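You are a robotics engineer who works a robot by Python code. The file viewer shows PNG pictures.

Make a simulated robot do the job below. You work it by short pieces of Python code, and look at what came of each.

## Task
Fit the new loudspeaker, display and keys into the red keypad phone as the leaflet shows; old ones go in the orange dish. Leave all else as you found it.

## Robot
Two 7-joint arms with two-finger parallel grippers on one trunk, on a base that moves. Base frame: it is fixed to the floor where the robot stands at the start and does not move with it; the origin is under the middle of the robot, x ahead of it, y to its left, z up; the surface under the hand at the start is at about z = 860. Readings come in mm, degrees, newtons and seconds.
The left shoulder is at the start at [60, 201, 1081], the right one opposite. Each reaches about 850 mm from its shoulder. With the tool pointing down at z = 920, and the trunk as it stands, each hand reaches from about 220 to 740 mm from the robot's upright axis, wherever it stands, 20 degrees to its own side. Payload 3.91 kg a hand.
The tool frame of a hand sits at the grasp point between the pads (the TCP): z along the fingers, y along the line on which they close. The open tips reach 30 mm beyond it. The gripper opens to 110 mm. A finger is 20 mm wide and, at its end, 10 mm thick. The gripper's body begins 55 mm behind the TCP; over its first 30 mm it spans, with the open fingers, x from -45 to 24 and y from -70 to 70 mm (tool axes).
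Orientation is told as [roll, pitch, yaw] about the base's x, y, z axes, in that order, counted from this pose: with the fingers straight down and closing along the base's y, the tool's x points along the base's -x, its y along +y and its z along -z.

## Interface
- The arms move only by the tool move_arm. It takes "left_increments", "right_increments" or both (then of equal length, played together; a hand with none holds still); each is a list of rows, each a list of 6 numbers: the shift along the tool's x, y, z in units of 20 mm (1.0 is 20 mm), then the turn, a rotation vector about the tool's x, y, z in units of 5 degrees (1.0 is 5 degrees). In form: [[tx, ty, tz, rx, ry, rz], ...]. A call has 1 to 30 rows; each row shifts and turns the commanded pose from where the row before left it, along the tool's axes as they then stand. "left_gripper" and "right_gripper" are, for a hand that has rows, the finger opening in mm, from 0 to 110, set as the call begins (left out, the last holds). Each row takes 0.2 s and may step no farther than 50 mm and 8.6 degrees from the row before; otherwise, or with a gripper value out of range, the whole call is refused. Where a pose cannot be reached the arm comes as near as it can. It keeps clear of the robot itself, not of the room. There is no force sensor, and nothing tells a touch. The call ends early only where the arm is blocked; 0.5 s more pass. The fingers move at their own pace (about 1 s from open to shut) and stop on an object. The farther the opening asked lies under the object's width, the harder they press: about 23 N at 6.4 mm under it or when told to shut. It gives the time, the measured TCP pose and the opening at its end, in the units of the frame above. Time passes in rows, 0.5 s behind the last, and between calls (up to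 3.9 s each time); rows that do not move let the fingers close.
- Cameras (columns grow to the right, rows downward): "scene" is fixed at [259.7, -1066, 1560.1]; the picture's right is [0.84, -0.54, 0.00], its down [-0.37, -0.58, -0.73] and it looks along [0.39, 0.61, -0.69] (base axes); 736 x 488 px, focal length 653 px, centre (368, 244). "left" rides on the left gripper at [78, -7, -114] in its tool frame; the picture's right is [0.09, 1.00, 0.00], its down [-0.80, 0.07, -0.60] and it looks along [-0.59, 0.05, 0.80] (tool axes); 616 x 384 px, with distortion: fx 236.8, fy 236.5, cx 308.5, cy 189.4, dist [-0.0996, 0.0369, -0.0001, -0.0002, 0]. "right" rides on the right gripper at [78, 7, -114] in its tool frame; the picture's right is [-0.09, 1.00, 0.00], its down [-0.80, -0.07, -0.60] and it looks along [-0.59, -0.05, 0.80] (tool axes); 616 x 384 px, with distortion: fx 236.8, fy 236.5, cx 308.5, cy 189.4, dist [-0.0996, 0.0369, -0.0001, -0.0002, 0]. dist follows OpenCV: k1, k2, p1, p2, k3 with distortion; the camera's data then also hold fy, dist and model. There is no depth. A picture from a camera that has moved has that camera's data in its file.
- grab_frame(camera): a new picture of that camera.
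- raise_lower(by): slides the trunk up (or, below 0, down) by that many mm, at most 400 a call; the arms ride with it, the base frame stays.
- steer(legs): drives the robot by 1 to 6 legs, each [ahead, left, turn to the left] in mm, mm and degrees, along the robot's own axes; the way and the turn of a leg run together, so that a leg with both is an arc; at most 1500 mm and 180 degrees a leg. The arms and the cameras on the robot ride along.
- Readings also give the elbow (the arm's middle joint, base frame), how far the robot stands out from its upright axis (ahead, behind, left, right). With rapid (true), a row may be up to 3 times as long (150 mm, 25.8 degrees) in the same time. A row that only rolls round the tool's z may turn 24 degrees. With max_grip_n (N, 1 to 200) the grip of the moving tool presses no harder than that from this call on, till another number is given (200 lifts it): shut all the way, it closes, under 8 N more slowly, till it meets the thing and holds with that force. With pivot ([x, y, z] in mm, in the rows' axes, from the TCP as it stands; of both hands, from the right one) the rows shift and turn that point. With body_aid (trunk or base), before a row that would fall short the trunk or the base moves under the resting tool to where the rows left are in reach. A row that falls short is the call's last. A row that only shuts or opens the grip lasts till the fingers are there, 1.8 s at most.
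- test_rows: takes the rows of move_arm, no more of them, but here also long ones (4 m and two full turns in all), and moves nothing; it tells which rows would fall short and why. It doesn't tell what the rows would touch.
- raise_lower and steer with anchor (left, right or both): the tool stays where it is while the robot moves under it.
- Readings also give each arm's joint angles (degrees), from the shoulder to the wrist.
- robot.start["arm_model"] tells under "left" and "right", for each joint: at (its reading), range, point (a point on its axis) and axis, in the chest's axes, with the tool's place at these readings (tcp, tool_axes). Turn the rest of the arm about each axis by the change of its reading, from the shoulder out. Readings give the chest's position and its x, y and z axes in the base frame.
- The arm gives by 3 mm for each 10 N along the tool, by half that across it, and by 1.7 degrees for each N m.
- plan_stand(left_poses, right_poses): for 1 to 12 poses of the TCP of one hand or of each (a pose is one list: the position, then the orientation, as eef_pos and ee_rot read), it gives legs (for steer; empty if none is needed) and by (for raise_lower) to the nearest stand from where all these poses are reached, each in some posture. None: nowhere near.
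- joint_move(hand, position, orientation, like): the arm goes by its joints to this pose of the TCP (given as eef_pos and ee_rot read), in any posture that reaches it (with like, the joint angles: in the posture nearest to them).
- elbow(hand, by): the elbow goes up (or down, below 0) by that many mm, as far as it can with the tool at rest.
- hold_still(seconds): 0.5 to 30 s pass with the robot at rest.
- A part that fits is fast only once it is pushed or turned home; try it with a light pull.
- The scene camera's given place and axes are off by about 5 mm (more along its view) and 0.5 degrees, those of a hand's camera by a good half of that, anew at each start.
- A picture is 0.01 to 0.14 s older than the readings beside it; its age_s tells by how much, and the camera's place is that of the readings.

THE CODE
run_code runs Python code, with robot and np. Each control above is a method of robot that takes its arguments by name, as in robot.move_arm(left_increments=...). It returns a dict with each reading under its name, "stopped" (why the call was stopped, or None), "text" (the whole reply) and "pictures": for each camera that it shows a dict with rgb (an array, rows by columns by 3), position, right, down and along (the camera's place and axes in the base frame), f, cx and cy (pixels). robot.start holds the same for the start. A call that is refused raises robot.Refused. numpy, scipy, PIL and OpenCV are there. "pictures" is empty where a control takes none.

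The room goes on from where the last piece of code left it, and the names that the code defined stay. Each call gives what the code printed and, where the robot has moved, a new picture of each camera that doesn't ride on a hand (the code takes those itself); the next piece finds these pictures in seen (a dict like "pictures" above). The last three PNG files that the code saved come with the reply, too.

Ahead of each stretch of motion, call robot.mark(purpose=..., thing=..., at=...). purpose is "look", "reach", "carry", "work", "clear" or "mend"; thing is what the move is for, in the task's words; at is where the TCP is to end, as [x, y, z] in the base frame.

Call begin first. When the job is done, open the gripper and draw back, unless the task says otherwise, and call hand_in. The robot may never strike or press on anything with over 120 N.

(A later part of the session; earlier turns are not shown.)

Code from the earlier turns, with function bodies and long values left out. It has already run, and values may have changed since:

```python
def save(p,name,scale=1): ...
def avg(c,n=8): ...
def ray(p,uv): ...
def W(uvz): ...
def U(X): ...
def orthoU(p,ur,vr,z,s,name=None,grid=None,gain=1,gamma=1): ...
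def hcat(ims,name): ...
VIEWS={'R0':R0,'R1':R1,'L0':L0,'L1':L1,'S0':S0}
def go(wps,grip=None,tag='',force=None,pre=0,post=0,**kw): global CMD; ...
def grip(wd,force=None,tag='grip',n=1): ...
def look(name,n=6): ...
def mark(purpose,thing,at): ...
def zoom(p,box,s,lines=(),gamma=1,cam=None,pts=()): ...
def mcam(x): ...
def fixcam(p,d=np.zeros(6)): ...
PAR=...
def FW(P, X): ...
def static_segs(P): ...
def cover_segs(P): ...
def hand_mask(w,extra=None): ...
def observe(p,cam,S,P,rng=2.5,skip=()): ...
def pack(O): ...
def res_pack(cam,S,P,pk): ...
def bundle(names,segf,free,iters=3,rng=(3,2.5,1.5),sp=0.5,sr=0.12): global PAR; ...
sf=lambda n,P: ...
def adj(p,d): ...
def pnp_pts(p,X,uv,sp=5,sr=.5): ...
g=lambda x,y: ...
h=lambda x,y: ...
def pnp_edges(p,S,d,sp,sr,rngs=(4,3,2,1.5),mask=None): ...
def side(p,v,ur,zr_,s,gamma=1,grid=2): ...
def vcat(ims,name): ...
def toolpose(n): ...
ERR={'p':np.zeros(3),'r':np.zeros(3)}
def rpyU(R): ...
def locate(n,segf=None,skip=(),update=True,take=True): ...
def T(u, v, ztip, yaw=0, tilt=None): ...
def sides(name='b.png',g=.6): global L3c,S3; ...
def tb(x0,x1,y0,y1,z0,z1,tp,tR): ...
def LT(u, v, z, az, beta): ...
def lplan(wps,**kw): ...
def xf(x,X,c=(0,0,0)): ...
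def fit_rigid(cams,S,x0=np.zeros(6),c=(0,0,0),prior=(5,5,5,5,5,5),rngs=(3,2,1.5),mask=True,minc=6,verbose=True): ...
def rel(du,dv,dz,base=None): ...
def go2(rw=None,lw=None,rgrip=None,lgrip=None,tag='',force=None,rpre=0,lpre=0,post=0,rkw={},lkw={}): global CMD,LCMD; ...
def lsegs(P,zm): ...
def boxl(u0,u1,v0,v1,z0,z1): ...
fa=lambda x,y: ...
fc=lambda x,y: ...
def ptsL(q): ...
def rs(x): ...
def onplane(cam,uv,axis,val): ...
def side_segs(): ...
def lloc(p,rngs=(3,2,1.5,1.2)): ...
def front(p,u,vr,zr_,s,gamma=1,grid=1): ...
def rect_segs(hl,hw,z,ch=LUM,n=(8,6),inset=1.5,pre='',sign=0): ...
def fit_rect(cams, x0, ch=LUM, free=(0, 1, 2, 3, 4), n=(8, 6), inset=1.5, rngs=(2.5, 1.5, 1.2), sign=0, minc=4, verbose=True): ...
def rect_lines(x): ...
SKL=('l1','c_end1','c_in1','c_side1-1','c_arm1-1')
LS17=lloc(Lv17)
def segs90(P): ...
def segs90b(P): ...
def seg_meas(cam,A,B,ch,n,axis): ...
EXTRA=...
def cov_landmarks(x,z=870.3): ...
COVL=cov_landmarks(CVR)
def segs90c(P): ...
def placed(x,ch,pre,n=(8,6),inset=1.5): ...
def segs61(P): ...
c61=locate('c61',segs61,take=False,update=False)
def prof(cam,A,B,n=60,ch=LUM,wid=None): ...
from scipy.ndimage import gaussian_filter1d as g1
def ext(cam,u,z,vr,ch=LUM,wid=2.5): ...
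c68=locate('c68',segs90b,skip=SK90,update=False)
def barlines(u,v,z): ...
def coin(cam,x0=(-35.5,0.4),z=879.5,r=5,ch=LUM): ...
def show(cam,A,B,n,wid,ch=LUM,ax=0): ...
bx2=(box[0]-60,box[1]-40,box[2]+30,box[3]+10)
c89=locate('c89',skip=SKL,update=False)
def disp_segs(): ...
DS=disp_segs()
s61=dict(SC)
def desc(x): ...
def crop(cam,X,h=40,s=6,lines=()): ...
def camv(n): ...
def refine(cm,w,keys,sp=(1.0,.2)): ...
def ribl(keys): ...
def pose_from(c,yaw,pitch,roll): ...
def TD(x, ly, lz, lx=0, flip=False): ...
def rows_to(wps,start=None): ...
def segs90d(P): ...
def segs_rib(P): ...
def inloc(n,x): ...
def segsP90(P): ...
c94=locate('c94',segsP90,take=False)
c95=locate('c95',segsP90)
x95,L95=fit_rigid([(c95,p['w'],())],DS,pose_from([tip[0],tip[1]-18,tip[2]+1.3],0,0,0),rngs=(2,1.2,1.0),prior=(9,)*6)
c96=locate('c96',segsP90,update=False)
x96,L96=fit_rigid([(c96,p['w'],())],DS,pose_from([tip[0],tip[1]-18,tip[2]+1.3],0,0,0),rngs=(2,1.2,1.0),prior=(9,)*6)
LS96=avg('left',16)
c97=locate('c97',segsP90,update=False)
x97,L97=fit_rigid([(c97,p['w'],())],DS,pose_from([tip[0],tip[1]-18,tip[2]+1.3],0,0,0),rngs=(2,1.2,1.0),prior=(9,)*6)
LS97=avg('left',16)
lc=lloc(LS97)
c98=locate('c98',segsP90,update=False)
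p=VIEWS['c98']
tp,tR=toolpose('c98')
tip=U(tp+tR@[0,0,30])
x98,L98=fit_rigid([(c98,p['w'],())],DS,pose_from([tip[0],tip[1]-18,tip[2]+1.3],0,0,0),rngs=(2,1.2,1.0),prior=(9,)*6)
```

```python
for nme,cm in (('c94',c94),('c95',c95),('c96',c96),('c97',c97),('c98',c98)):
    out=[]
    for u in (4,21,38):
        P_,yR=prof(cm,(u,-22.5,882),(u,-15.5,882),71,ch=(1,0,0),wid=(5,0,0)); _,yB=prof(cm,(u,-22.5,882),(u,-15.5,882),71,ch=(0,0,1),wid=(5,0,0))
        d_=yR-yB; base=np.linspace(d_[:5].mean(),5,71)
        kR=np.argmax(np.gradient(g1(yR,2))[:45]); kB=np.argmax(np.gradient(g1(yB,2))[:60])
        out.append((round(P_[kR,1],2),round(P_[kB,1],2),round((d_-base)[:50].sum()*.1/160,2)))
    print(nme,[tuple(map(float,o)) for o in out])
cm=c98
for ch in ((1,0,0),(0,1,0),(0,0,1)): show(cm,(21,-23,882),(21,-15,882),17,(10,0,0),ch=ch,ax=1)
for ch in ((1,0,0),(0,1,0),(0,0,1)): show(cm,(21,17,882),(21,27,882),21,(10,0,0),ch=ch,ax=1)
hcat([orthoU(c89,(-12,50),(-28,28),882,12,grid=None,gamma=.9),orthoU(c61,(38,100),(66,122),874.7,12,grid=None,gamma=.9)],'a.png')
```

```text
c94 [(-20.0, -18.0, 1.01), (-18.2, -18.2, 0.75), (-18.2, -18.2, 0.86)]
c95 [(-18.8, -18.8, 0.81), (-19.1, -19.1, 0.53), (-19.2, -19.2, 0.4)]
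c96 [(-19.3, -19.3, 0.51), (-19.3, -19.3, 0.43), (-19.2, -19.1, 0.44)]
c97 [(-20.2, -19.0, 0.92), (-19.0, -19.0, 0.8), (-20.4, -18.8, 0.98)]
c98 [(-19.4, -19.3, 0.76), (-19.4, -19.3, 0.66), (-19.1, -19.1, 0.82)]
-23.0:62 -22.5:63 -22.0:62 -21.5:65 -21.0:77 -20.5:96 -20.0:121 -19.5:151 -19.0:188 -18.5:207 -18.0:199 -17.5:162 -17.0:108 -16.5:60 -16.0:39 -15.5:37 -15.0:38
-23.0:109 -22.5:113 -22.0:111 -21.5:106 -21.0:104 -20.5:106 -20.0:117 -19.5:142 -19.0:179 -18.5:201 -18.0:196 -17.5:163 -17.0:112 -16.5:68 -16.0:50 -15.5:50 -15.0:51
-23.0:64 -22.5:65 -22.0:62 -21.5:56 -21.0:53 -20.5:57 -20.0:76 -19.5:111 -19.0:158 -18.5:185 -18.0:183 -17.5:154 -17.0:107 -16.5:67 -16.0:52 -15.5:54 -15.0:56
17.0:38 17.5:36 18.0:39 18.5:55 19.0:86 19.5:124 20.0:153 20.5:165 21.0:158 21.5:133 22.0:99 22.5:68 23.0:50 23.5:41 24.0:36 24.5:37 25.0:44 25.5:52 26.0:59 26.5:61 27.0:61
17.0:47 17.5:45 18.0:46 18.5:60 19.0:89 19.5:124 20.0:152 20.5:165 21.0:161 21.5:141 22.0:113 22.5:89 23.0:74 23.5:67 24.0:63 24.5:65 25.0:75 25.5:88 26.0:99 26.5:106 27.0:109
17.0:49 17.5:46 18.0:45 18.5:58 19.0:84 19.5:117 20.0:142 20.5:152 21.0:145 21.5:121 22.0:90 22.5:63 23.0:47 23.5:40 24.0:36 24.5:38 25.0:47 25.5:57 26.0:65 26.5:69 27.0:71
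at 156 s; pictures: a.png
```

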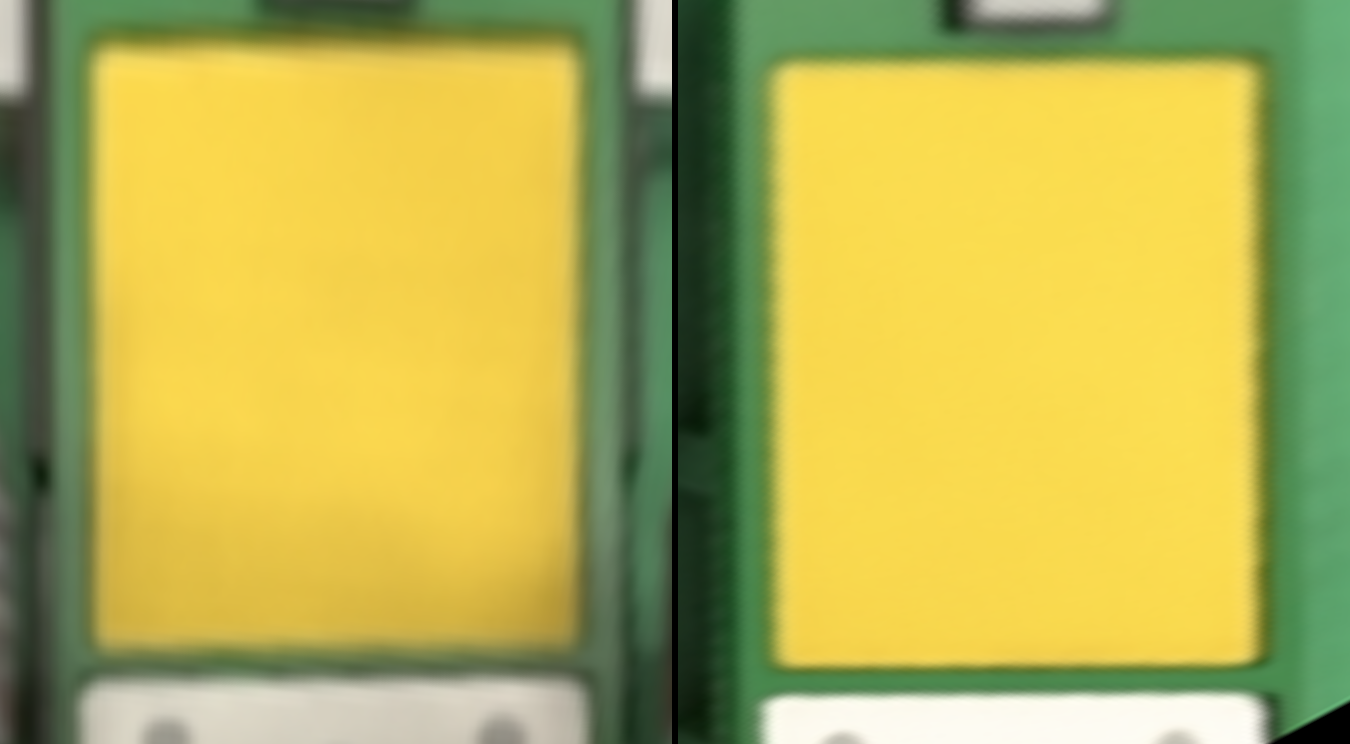

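```python
mark('clear','new display',rel(0,0,20)[0])
grip(54,tag='release')
c99=locate('c99',segsP90,update=False); p=VIEWS['c99']
D99=fit_rect([(c99,p['w'],('F',))],[-29.76,0.1,0.15,23.1,21.1,882.0],free=(0,1,2),rngs=(1.5,1.2))
x99,L99=fit_rigid([(c99,p['w'],())],DS,pose_from([21.3,-0.2,884.7],0,0,0),rngs=(2,1.2,1.0),prior=(9,)*6); desc(x99)
zoom(p,(235,70,400,190),8,cam=c99,gamma=.8).save('a.png')
LS99=avg('left',16); lc=lloc(LS99); crop(lc,x95[:3],45,15).rotate(180).crop((0,450,1350,950)).save('b.png')
```

```text
release t 156.9 cmdU [ 21.2   17.37 912.35] meas-cmd [-0.17  0.25  0.55] cam-cmd [-0.67 -0.24  0.11] rot [0.1, -0.1, 78.9] camrot [ 0.12 -0.2  79.02] w 54.3 chestz 1080.0 stopped None
c99 TIP [ 21.23  17.43 883.57] rpy [ 0.18 -0.15 90.66] | tip-cmd [-0.02  0.06  1.22] rot err [ 0.15  0.29 -0.05] | d [ 0.8   0.21  1.11 -0.05  0.06 -0.06] n 48 med 0.24
rect u,v,yaw,hl,hw,z [-29.34  -0.15   0.26  23.1   21.1  882.  ] sd [0.08 0.06 0.21]
    {'L': (3, -0.02), 'R': (8, -0.04), 'N': (6, -0.02)}
pose [ 21.66  -0.6  884.58   0.35   0.11   0.3 ] sd [0.06 0.13 0.32 0.39 0.8  0.28]
    {'oL': (10, -0.19), 'oR': (10, -0.02), 'oF': (5, 0.56), 'oN': (5, -0.07), 'sL': (10, 0.21), 'sR': (10, 0.08), 'sF': (8, -0.21), 'sN': (8, 0.02)}
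centre [ 21.66  -0.6  884.58] yaw 0.3 pitch(long) -0.11 roll(y up) 0.35 corners [[47.1, -20.5, 884.4], [-3.5, -20.7, 884.5], [-3.7, 19.3, 884.8], [46.9, 19.5, 884.7]]
[-0.75 -1.04 -1.22  0.2  -0.29  0.13] 87 0.13
at 157 s; pictures: scene, a.png, b.png
```

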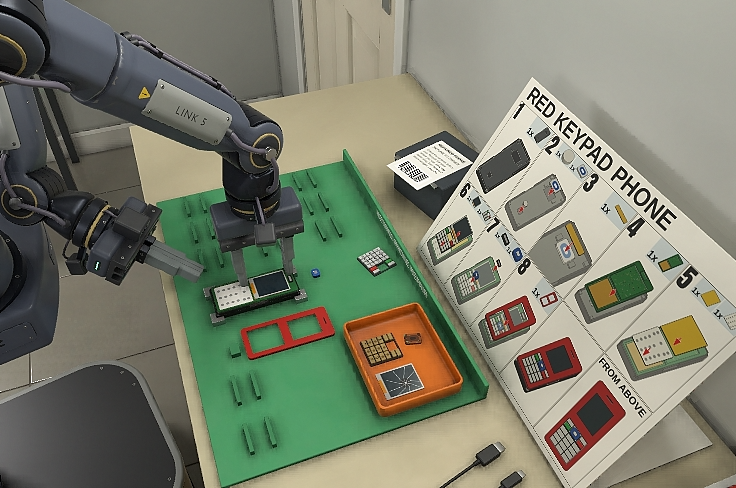

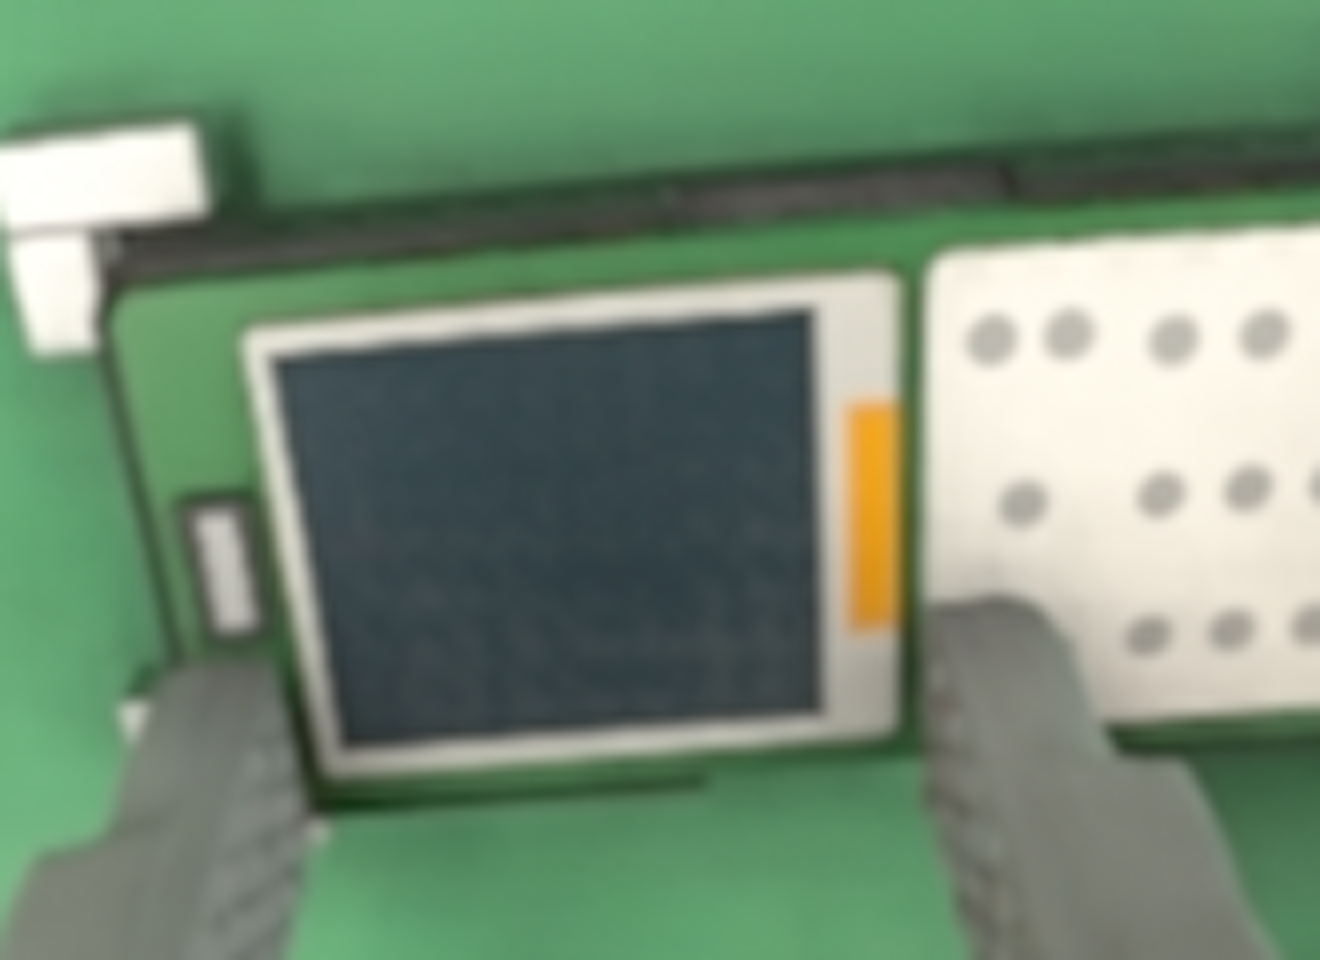

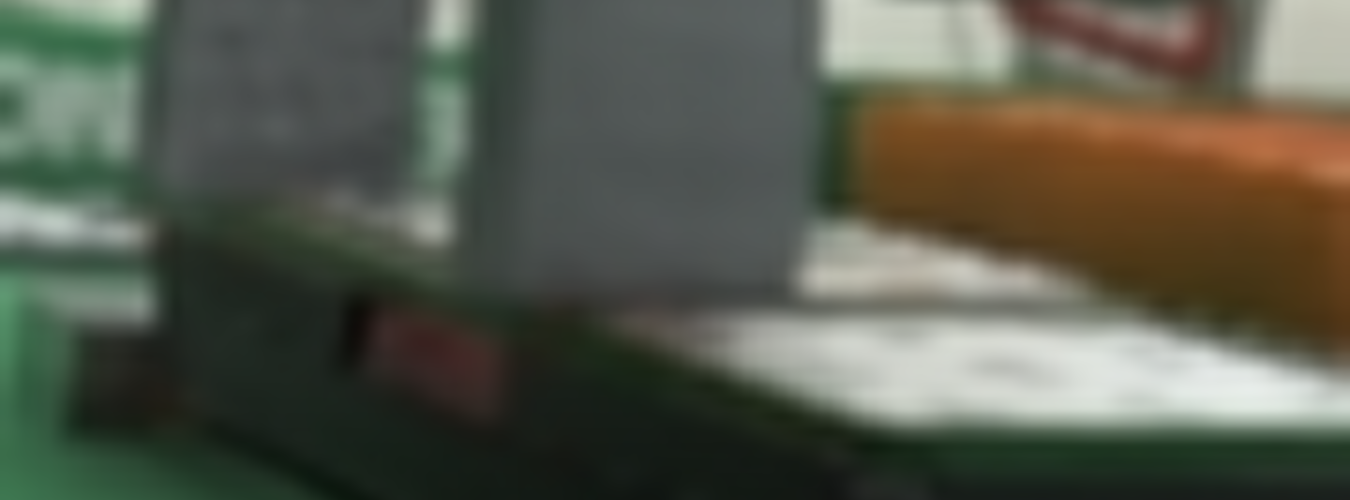

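```python
VIEWS['c60'].setdefault('skip',())
c60=fixcam(VIEWS['c60'],np.array([.2,.5,.7,0,0,0]))
hcat([orthoU(c99,(145,235),(-50,35),869.4,7,grid=10),orthoU(c68,(145,235),(-50,35),869.4,7,grid=10)],'a.png')
hcat([orthoU(c60,(145,235),(-50,35),869.4,7,grid=10),orthoU(s61,(145,235),(-50,35),869.4,7,grid=10)],'b.png')
c25=camv('R25'); c26=camv('R26'); c27=camv('R27')
hcat([orthoU(c25,(-62,2),(-32,32),886.15,10,grid=None),zoom(VIEWS['R26'],(240,50,380,200),4.3)],'c.png')
```

```text
at 157 s; pictures: a.png, b.png, c.png
```

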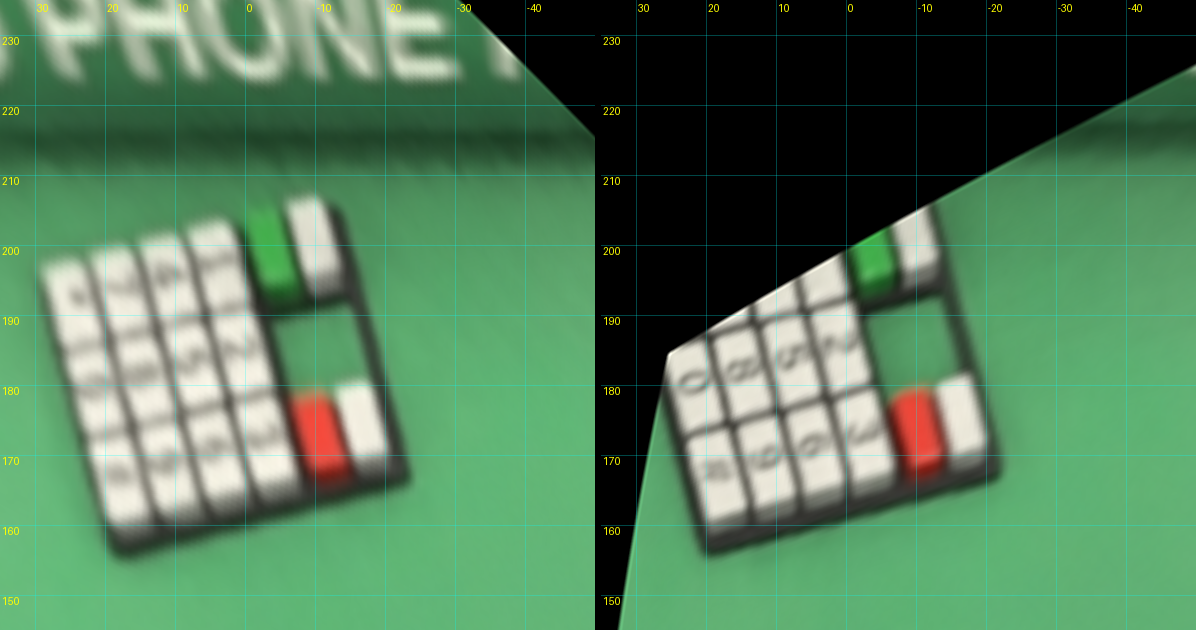

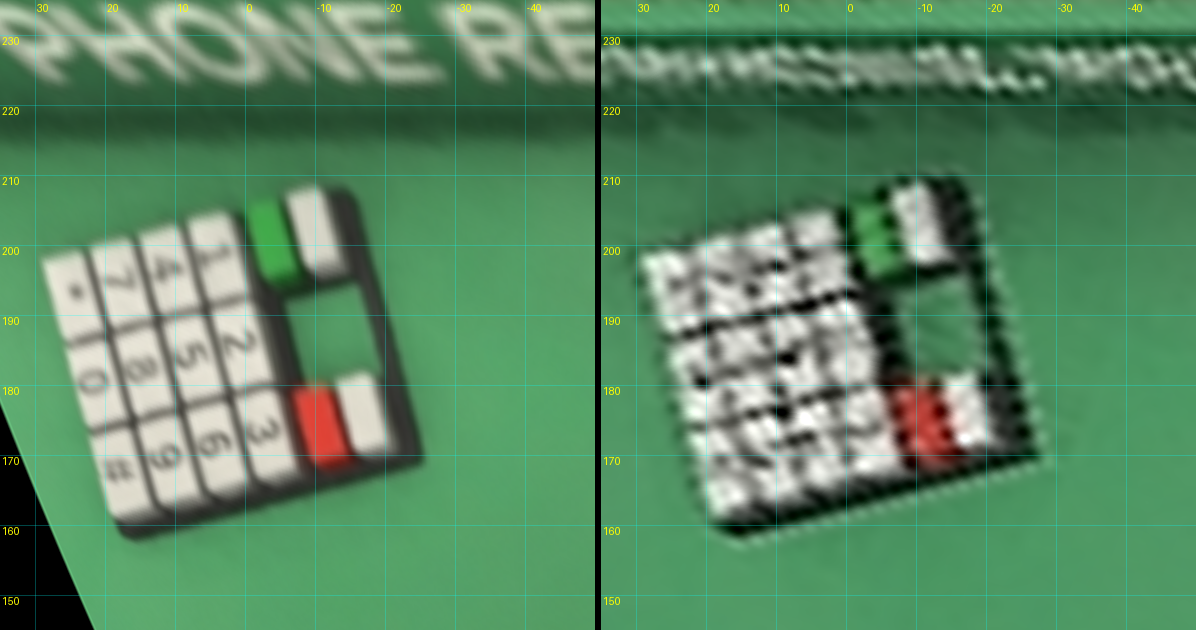

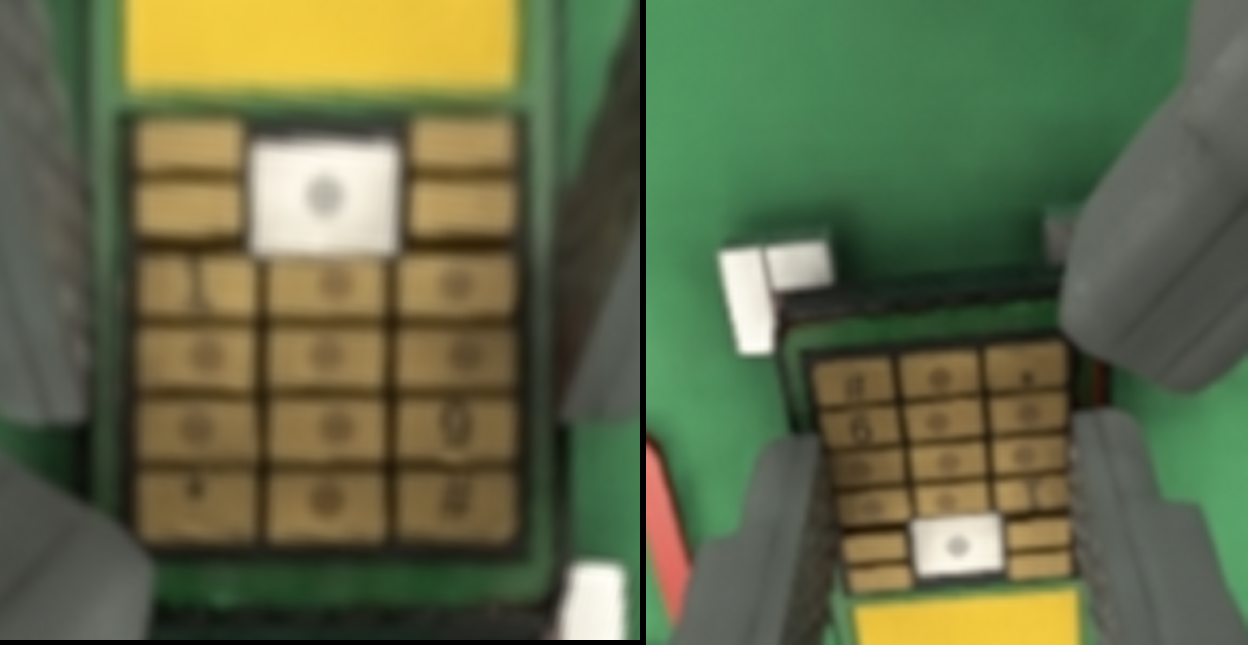

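```python
def tool_pt(cm,n,uv,xt=10):
    tp,tR=toolpose(n); o=tR.T@(cm['position']-tp); d=ray(cm,np.array(uv,float))@tR; t=(xt-o[0])/d[:,0]; return (o+d*t[:,None]).round(1)
print(tool_pt(c99,'c99',[(351,145.5),(362,144.5),(367.5,148.5),(371,157),(374.4,165),(383.8,165.6),(394,188),(405,215)]))
print(tool_pt(c99,'c99',[(268,152.5),(258,153),(253,162),(251,174),(239,178),(236,186)]))
zoom(VIEWS['c99'],(330,130,430,230),9).save('a.png')
# wall top edge from two views
for cm,nm in ((c99,'c99'),(c60,'c60')):
    show(cm,(205,20,865.6),(232,20,865.6),28,(0,4,0))
```

```text
[[ 10.   27.5  29. ]
 [ 10.   34.9  29.2]
 [ 10.   37.3  22.9]
 [ 10.   37.   11.5]
 [ 10.   36.9   2. ]
 [ 10.   41.9   0.6]
 [ 10.   41.4 -21. ]
 [ 10.   40.5 -40.6]]
[[ 10.  -28.4  29. ]
 [ 10.  -35.4  29.6]
 [ 10.  -36.5  17.4]
 [ 10.  -34.9   2.9]
 [ 10.  -41.4  -0.4]
 [ 10.  -41.2  -8.5]]
205.0:135 206.0:126 207.0:124 208.0:123 209.0:123 210.0:121 211.0:119 212.0:116 213.0:112 214.0:107 215.0:98 216.0:87 217.0:76 218.0:68 219.0:62 220.0:60 221.0:64 222.0:71 223.0:75 224.0:77 225.0:78 226.0:80 227.0:82 228.0:87 229.0:97 230.0:109 231.0:116 232.0:120
205.0:118 206.0:112 207.0:113 208.0:114 209.0:115 210.0:116 211.0:114 212.0:113 213.0:111 214.0:109 215.0:106 216.0:101 217.0:92 218.0:80 219.0:70 220.0:64 221.0:61 222.0:64 223.0:69 224.0:73 225.0:75 226.0:83 227.0:101 228.0:113 229.0:121 230.0:137 231.0:173 232.0:194
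at 157 s; pictures: a.png
```

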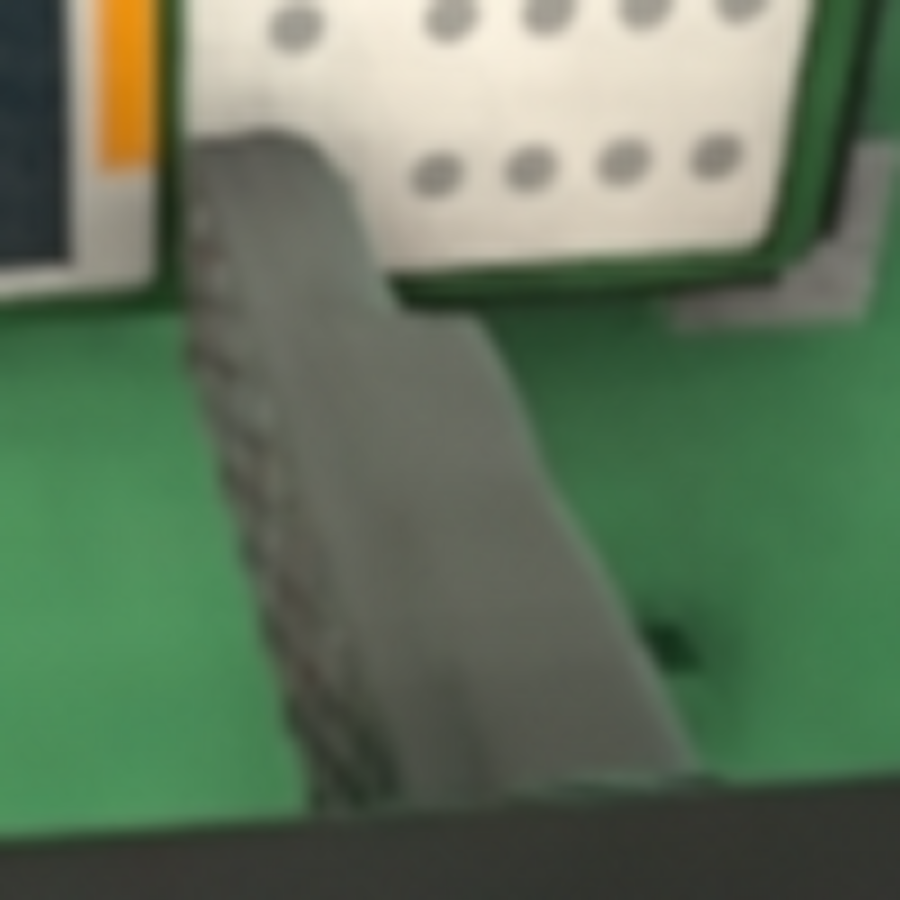

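```python
a_=rel(0,0,10)
ERR['p']=np.array([-0.4,1.0,0.8]); ERR['r']=np.array([0.05,0.05,0.1])
KP=np.array([184.7,4.0]); ky=-76.2; kd=np.array([np.cos(np.radians(ky)),np.sin(np.radians(ky))])
g_=KP-1.0*kd
mark('reach','new keys',T(g_[0],g_[1],867.6,ky)[0])
go([a_],tag='up',acc=400)
go([T(40,16,905,68),T(g_[0]-4,g_[1],903,ky),T(g_[0]-1,g_[1],880,ky)],grip=43,tag='over keys',w=42,v=220,blend=14,vend=200)
p=look('c100'); save(p,'a.png',2)
LS100=avg('left',16); S100=avg('scene')
```

```text
up t 157.8 cmdU [ 21.2   17.37 922.35] meas-cmd [-0.62 -0.04  0.65] cam-cmd [-0.1  -0.17 -0.26] rot [0.1, -0.1, 78.9] camrot [ 0.1  -0.22 79.08] w 54.3 chestz 1080.0 stopped None
over keys t 163.0 cmdU [183.84   4.   909.2 ] meas-cmd [-1.08 -0.95  0.7 ] cam-cmd [ 0.94 -0.19  0.27] rot [0.0, 0.1, -87.7] camrot [ -0.01   0.02 -87.67] w 43.2 chestz 1080.2 stopped None
at 163 s; pictures: scene, a.png
```

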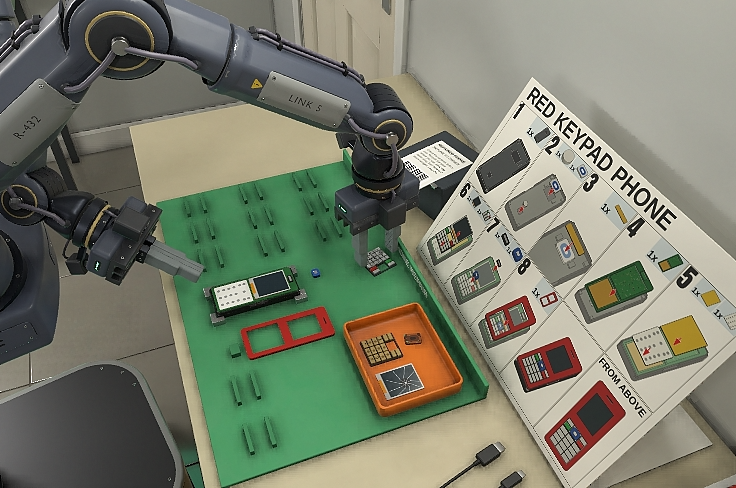

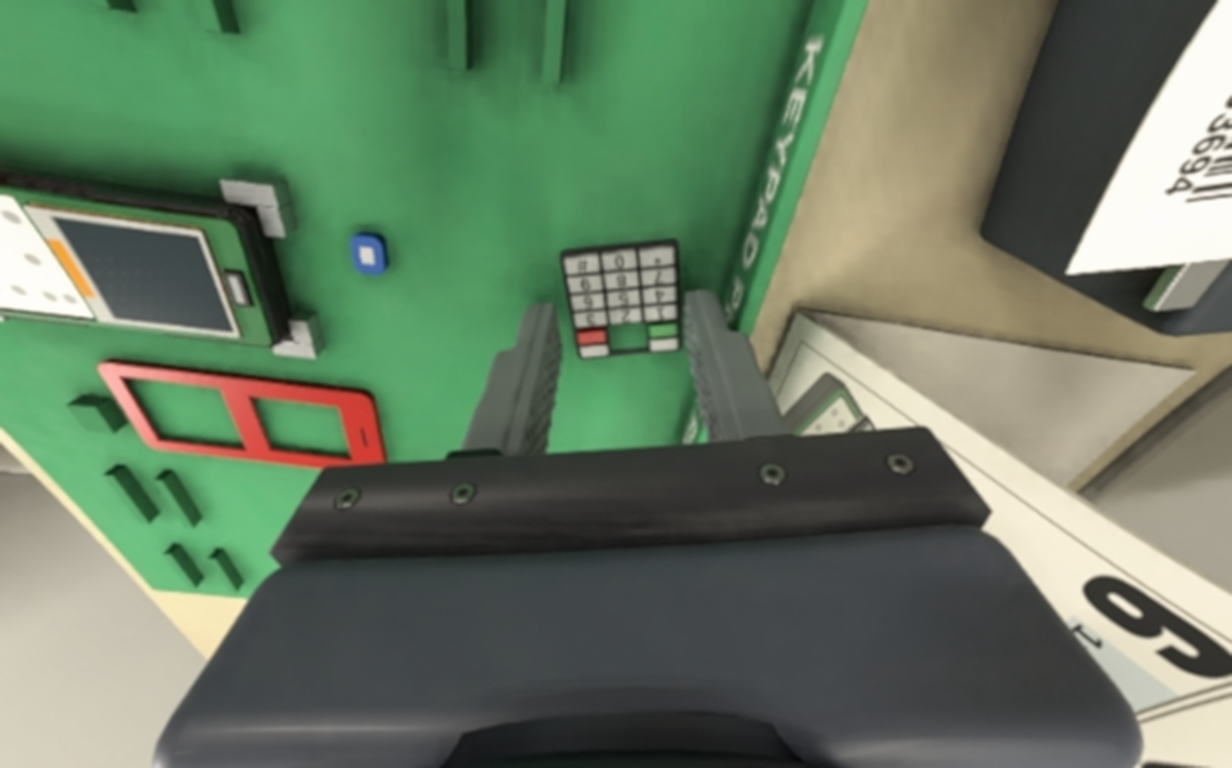

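```python
def segsK(P):
    S={k:v for k,v in segs90(P).items() if k in('c_top1','c_top-1','c_side11','c_arm11','c_fin1')}
    S.update({k:v for k,v in segs_rib(P).items() if k in('l3an0','l3af0','l3ae0','l3bn0','l3bf0','l3be0')}); S.update(EXTRA); S.update({k:COVL[k] for k in('x_covL','x_covF')}); return S
c100=locate('c100',segsK,take=False,update=False)
K100=fit_rect([(c100,p['w'],())],[184.7,4,-76.2,21,18.9,869.45],free=(0,1,2,3,4),n=(12,12),ch=np.array([1,0,0.]),rngs=(1.5,1.2,1.0))
KB100=fit_rect([(c100,p['w'],('F',))],[184.7,4,-76.2,22.1,20,866.3],free=(0,1,2,4),n=(12,12),ch=np.array([-.5,1,-.5]),rngs=(1.5,1.2,1.0))
K2=fit_rect([(c100,p['w'],()),(c60,None,('F','R')),(c99,None,('F','R'))],K100,free=(0,1,2,3,4,5),n=(12,12),ch=np.array([1,0,0.]),rngs=(1.5,1.2,1.0))
hcat([zoom(p,(265,105,365,195),7,lines=rect_lines(K100)+rect_lines(KB100),cam=c100),zoom(p,(0,70,200,190),3.5,lines=[W(np.array(s_[:2])) for s_ in segsK(PAR).values()],cam=c100)],'a.png')
lc=lloc(LS100); lc17=adj(LS17,np.zeros(6))
hcat([zoom(LS100,(bx2[0],bx2[1]+25,bx2[2],bx2[3]-15),6,gamma=.8).rotate(180)],'b.png'); hcat([zoom(LS17,(bx2[0],bx2[1]+25,bx2[2],bx2[3]-15),6,gamma=.8).rotate(180)],'c.png')
```

```text
c100 TIP [183.99   4.78 880.22] rpy [ -0.53   0.03 -75.8 ] | tip-cmd [0.13 0.81 1.02] rot err [-0.05  0.57  0.5 ] | d [-0.51  1.03  0.75 -0.12  0.5   0.16] n 47 med 0.19
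rect u,v,yaw,hl,hw,z [184.68   5.66 -74.89  20.79  18.94 869.45] sd [0.05 0.06 0.16 0.06 0.04]
    {'L': (9, 0.01), 'R': (12, 0.0), 'F': (12, 0.04), 'N': (12, 0.06)}
rect u,v,yaw,hl,hw,z [184.17   3.86 -74.75  22.1   19.75 866.3 ] sd [2.11 7.72 0.31 0.11]
    {'L': (1, 0.0), 'R': (12, 0.0)}
rect u,v,yaw,hl,hw,z [184.86   4.97 -74.97  20.85  19.14 868.27] sd [0.04 0.05 0.12 0.06 0.05 0.06]
    {'L': (9, 0.16), 'R': (12, 0.01), 'F': (12, 0.04), 'N': (11, -0.19)}
    {'L': (12, -0.57), 'N': (12, -0.03)}
    {'L': (10, 0.18), 'N': (12, 0.35)}
[-0.72 -1.05 -1.23  0.2  -0.27  0.12] 83 0.14
at 163 s; pictures: a.png, b.png, c.png
```

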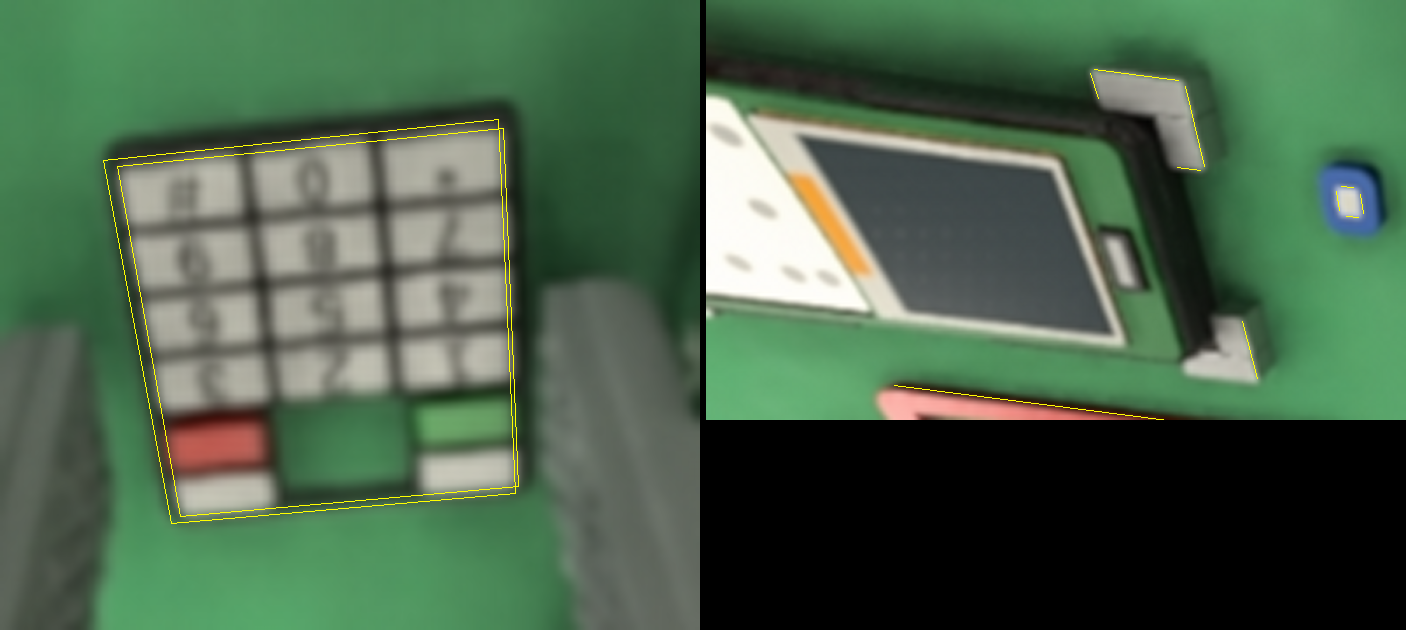

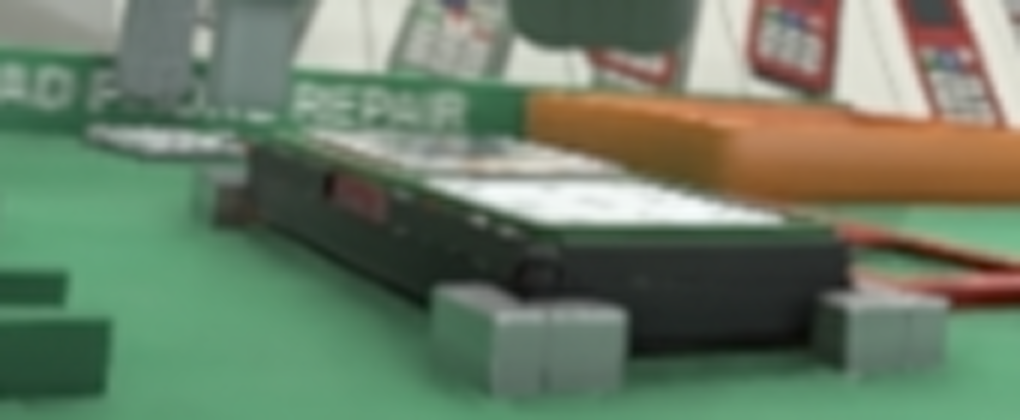

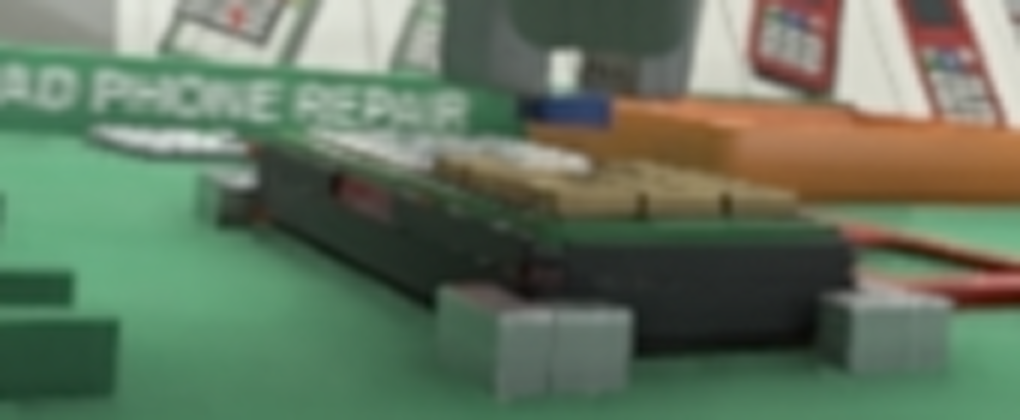

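```python
ERR['p']=np.array([0.15,0.8,1.0]); ERR['r']=np.array([0.0,0.1,0.3])
go([T(184.6,5.9,873,-74.9),T(184.6,5.9,867.7,-74.9)],tag='down',vend=90,acc=300,blend=3)
c101=locate('c101',segsK,update=False); p=VIEWS['c101']
K101=fit_rect([(c101,p['w'],())],K100,free=(0,1,2,3,4),n=(12,12),ch=np.array([1,0,0.]),rngs=(1.5,1.2,1.0))
hcat([zoom(p,(255,105,375,205),6,lines=rect_lines(K101),cam=c101),zoom(VIEWS['R25'],(255,105,375,205),6)],'a.png')
tp,tR=toolpose('R25'); print(U(tp+tR@[0,0,30]))
```

```text
down t 163.9 cmdU [184.4   5.1 896.7] meas-cmd [-1.11 -0.21  0.4 ] cam-cmd [-1.04 -0.2  -1.36] rot [0.1, 0.1, -86.9] camrot [  0.01  -0.03 -86.96] w 43.2 chestz 1080.2 stopped None
c101 TIP [184.27   5.89 866.46] rpy [ -0.75   0.12 -75.08] | tip-cmd [-0.18  0.79 -0.24] rot err [-0.08  0.85  0.13] | d [ 1.31  1.04  1.12 -0.06  0.77  0.17] n 46 med 0.18
rect u,v,yaw,hl,hw,z [184.31   6.06 -74.74  20.7   18.73 869.45] sd [0.05 0.06 0.17 0.06 0.05]
    {'L': (7, -0.05), 'R': (6, 0.01), 'F': (12, 0.06), 'N': (12, 0.03)}
[-29.16734007  -0.19881525 883.54885132]
at 164 s; pictures: scene, a.png
```

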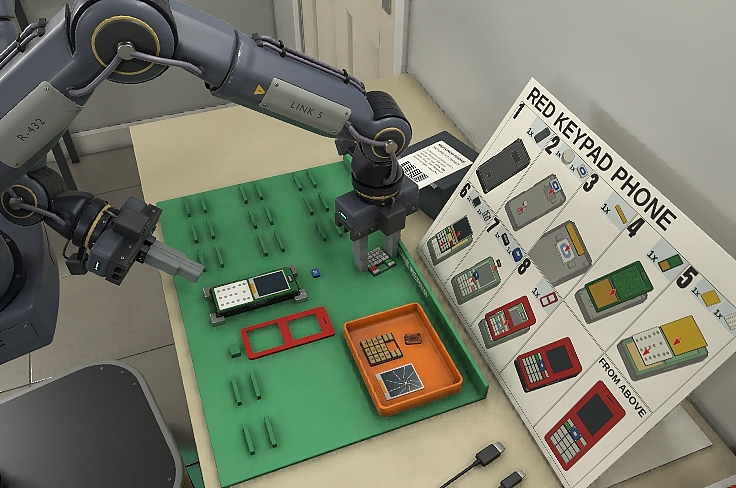

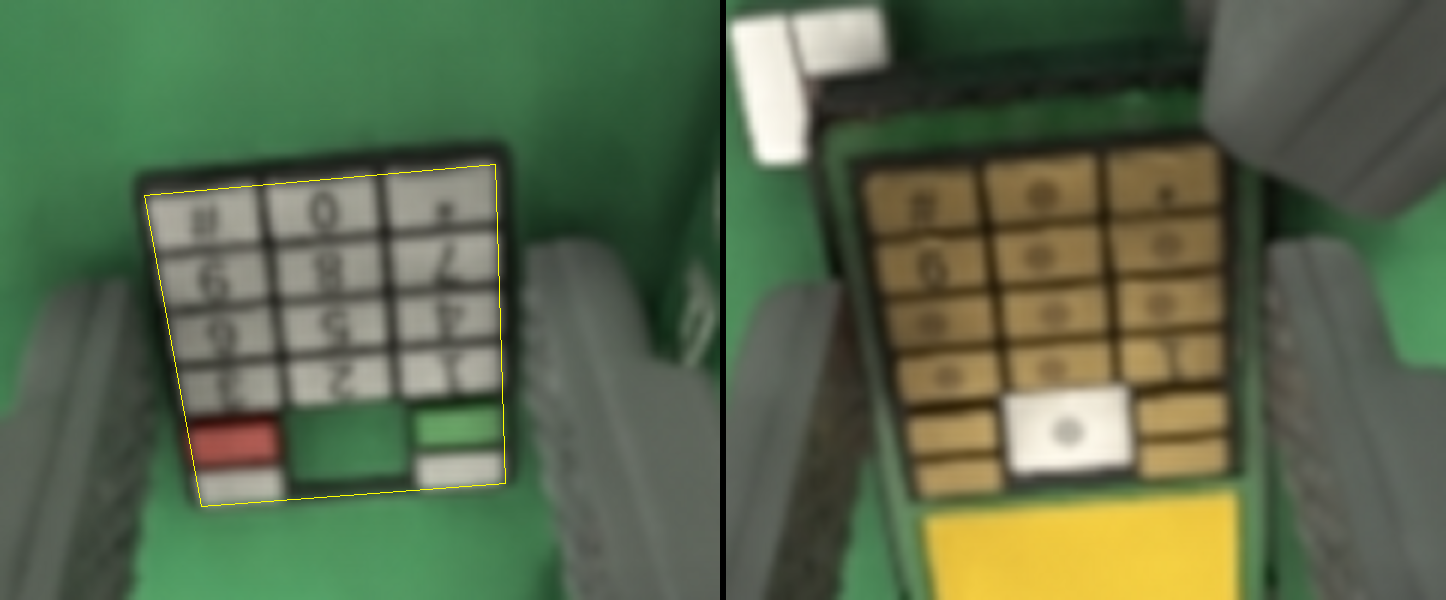

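```python
grip(25,force=10,tag='close')
c102=locate('c102',segsK,update=False); p=VIEWS['c102']
assert 36.5<p['w']<40.5
mark('carry','new keys',T(-30.5,0,883.9,0)[0])
go([rel(-0.5,0,6)],tag='lift',acc=200)
p=look('c103')
hcat([zoom(VIEWS['c102'],(255,105,375,205),6),zoom(p,(255,105,375,205),6)],'a.png')
```

```text
close t 165.0 cmdU [184.4   5.1 896.7] meas-cmd [-1.17  0.09  0.9 ] cam-cmd [-0.66  0.31  1.45] rot [0.2, -0.1, -86.9] camrot [  0.31  -0.28 -86.91] w 37.5 chestz 1080.2 stopped None
c102 TIP [184.79   6.53 868.03] rpy [ -0.08  -0.18 -74.98] | tip-cmd [0.34 1.43 1.33] rot err [-0.19  0.13  0.22] | d [ 1.07  1.22 -0.12  0.    0.4   0.21] n 47 med 0.18
lift t 165.7 cmdU [183.9   5.1 902.7] meas-cmd [-2.04 -0.71  1.6 ] cam-cmd [-0.05 -0.12  1.97] rot [0.2, -0.1, -87.0] camrot [  0.35  -0.15 -86.87] w 37.5 chestz 1080.2 stopped None
at 166 s; pictures: scene, a.png
```

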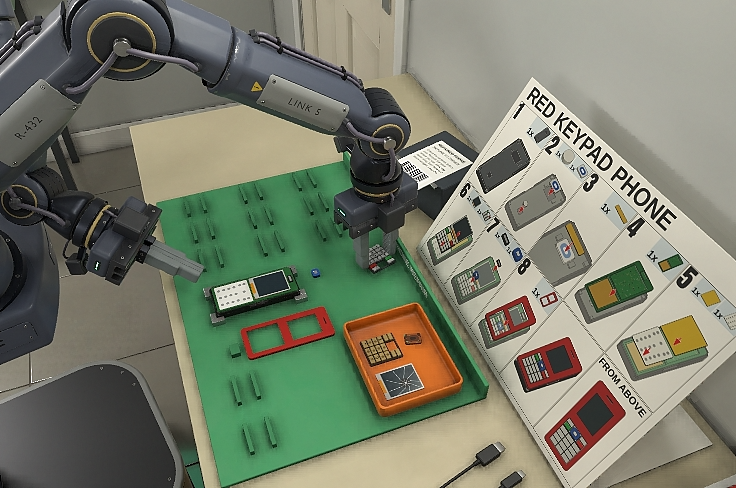

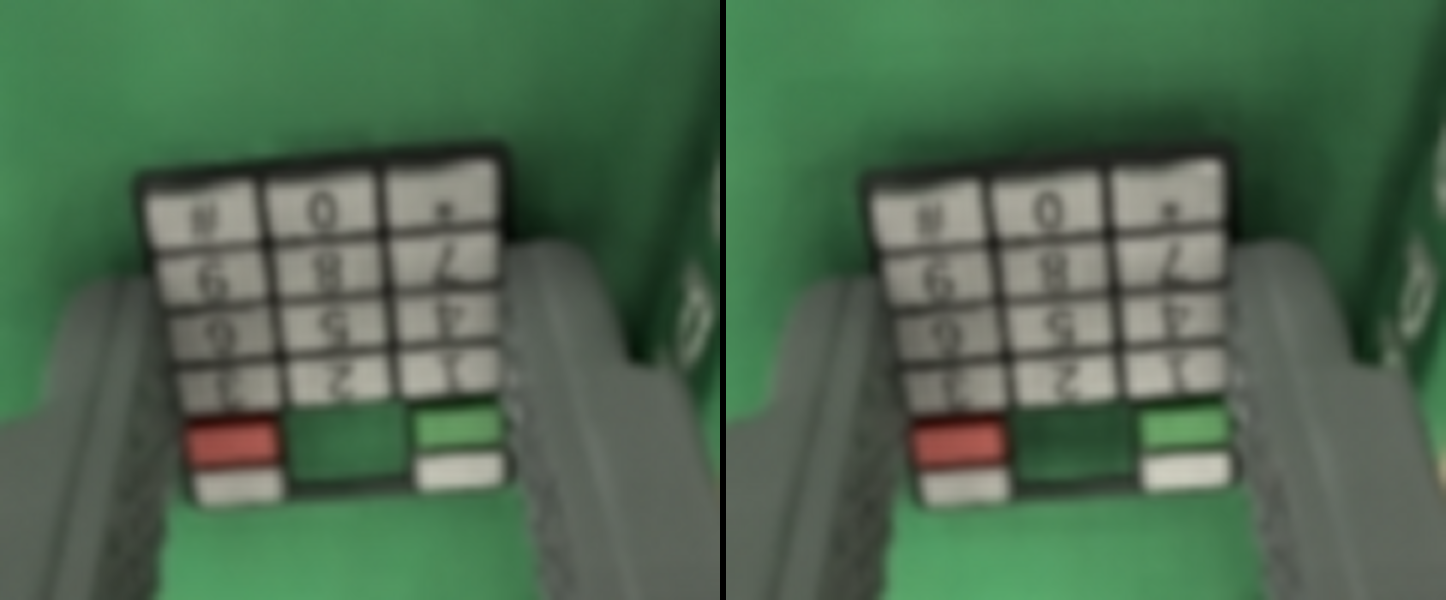

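```python
a_=rel(-3,0,26)
ERR['p']=np.array([-0.3,1.1,0.7]); ERR['r']=np.array([0.0,0.1,0.1])
go([a_,T(-29.5,0,903,0.2),T(-29.5,0,889.5,0.2)],tag='to phone',blend=14,v=180,acc=400,vend=120)
c104=locate('c104',skip=SKL); p=VIEWS['c104']
tp,tR=toolpose('c104'); tip=U(tp+tR@[0,0,30])
K104=fit_rect([(c104,p['w'],())],[tip[0],tip[1],0.2,20.9,18.84,tip[2]+2.1],free=(0,1,2,3,4),n=(12,12),ch=np.array([1,0,0.]),rngs=(1.5,1.2,1.0))
x104,L104=fit_rigid([(c104,p['w'],())],DS,pose_from([21.3,-0.4,884.7],0,0,0),rngs=(2,1.2,1.0),prior=(9,)*6); desc(x104)
zoom(p,(245,80,385,235),6,cam=c104,gamma=.8).save('a.png')
LS104=avg('left',16); zoom(LS104,(bx2[0],bx2[1]+25,bx2[2],bx2[3]-15),7,gamma=.8).rotate(180).save('b.png')
```

```text
to phone t 169.3 cmdU [-29.25  -1.1  918.8 ] meas-cmd [ 0.45 -1.    1.5 ] cam-cmd [0.71 0.83 1.88] rot [0.1, 0.0, -11.8] camrot [  0.21  -0.07 -11.72] w 37.5 chestz 1081.0 stopped None
c104 TIP [-29.2   -1.17 890.56] rpy [ 0.08 -0.03 -0.14] | tip-cmd [ 0.   -0.07  1.76] rot err [ 0.08  0.07 -0.24] | d [-0.67 -0.94 -0.12 -0.13  0.04 -0.14] n 74 med 0.16
rect u,v,yaw,hl,hw,z [-29.11  -1.14  -0.16  21.17  18.97 892.66] sd [0.11 0.13 0.29 0.11 0.09]
    {'L': (2, -0.0), 'R': (2, -0.0), 'F': (10, -0.0), 'N': (12, -0.02)}
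pose [ 20.06  -0.37 883.78  -1.9    6.43  -0.16] sd [0.84 0.07 0.46 0.98 3.02 0.47]
    {'oL': (1, -0.51), 'oR': (7, -0.06), 'oN': (2, 0.47), 'sL': (7, 0.04), 'sR': (7, 0.05), 'sN': (8, -0.11)}
centre [ 20.06  -0.37 883.78] yaw -0.27 pitch(long) -6.42 roll(y up) -1.9 corners [[45.2, -20.5, 881.6], [-5.1, -20.2, 887.3], [-5.1, 19.7, 885.9], [45.2, 19.5, 880.3]]
at 169 s; pictures: scene, a.png, b.png
```

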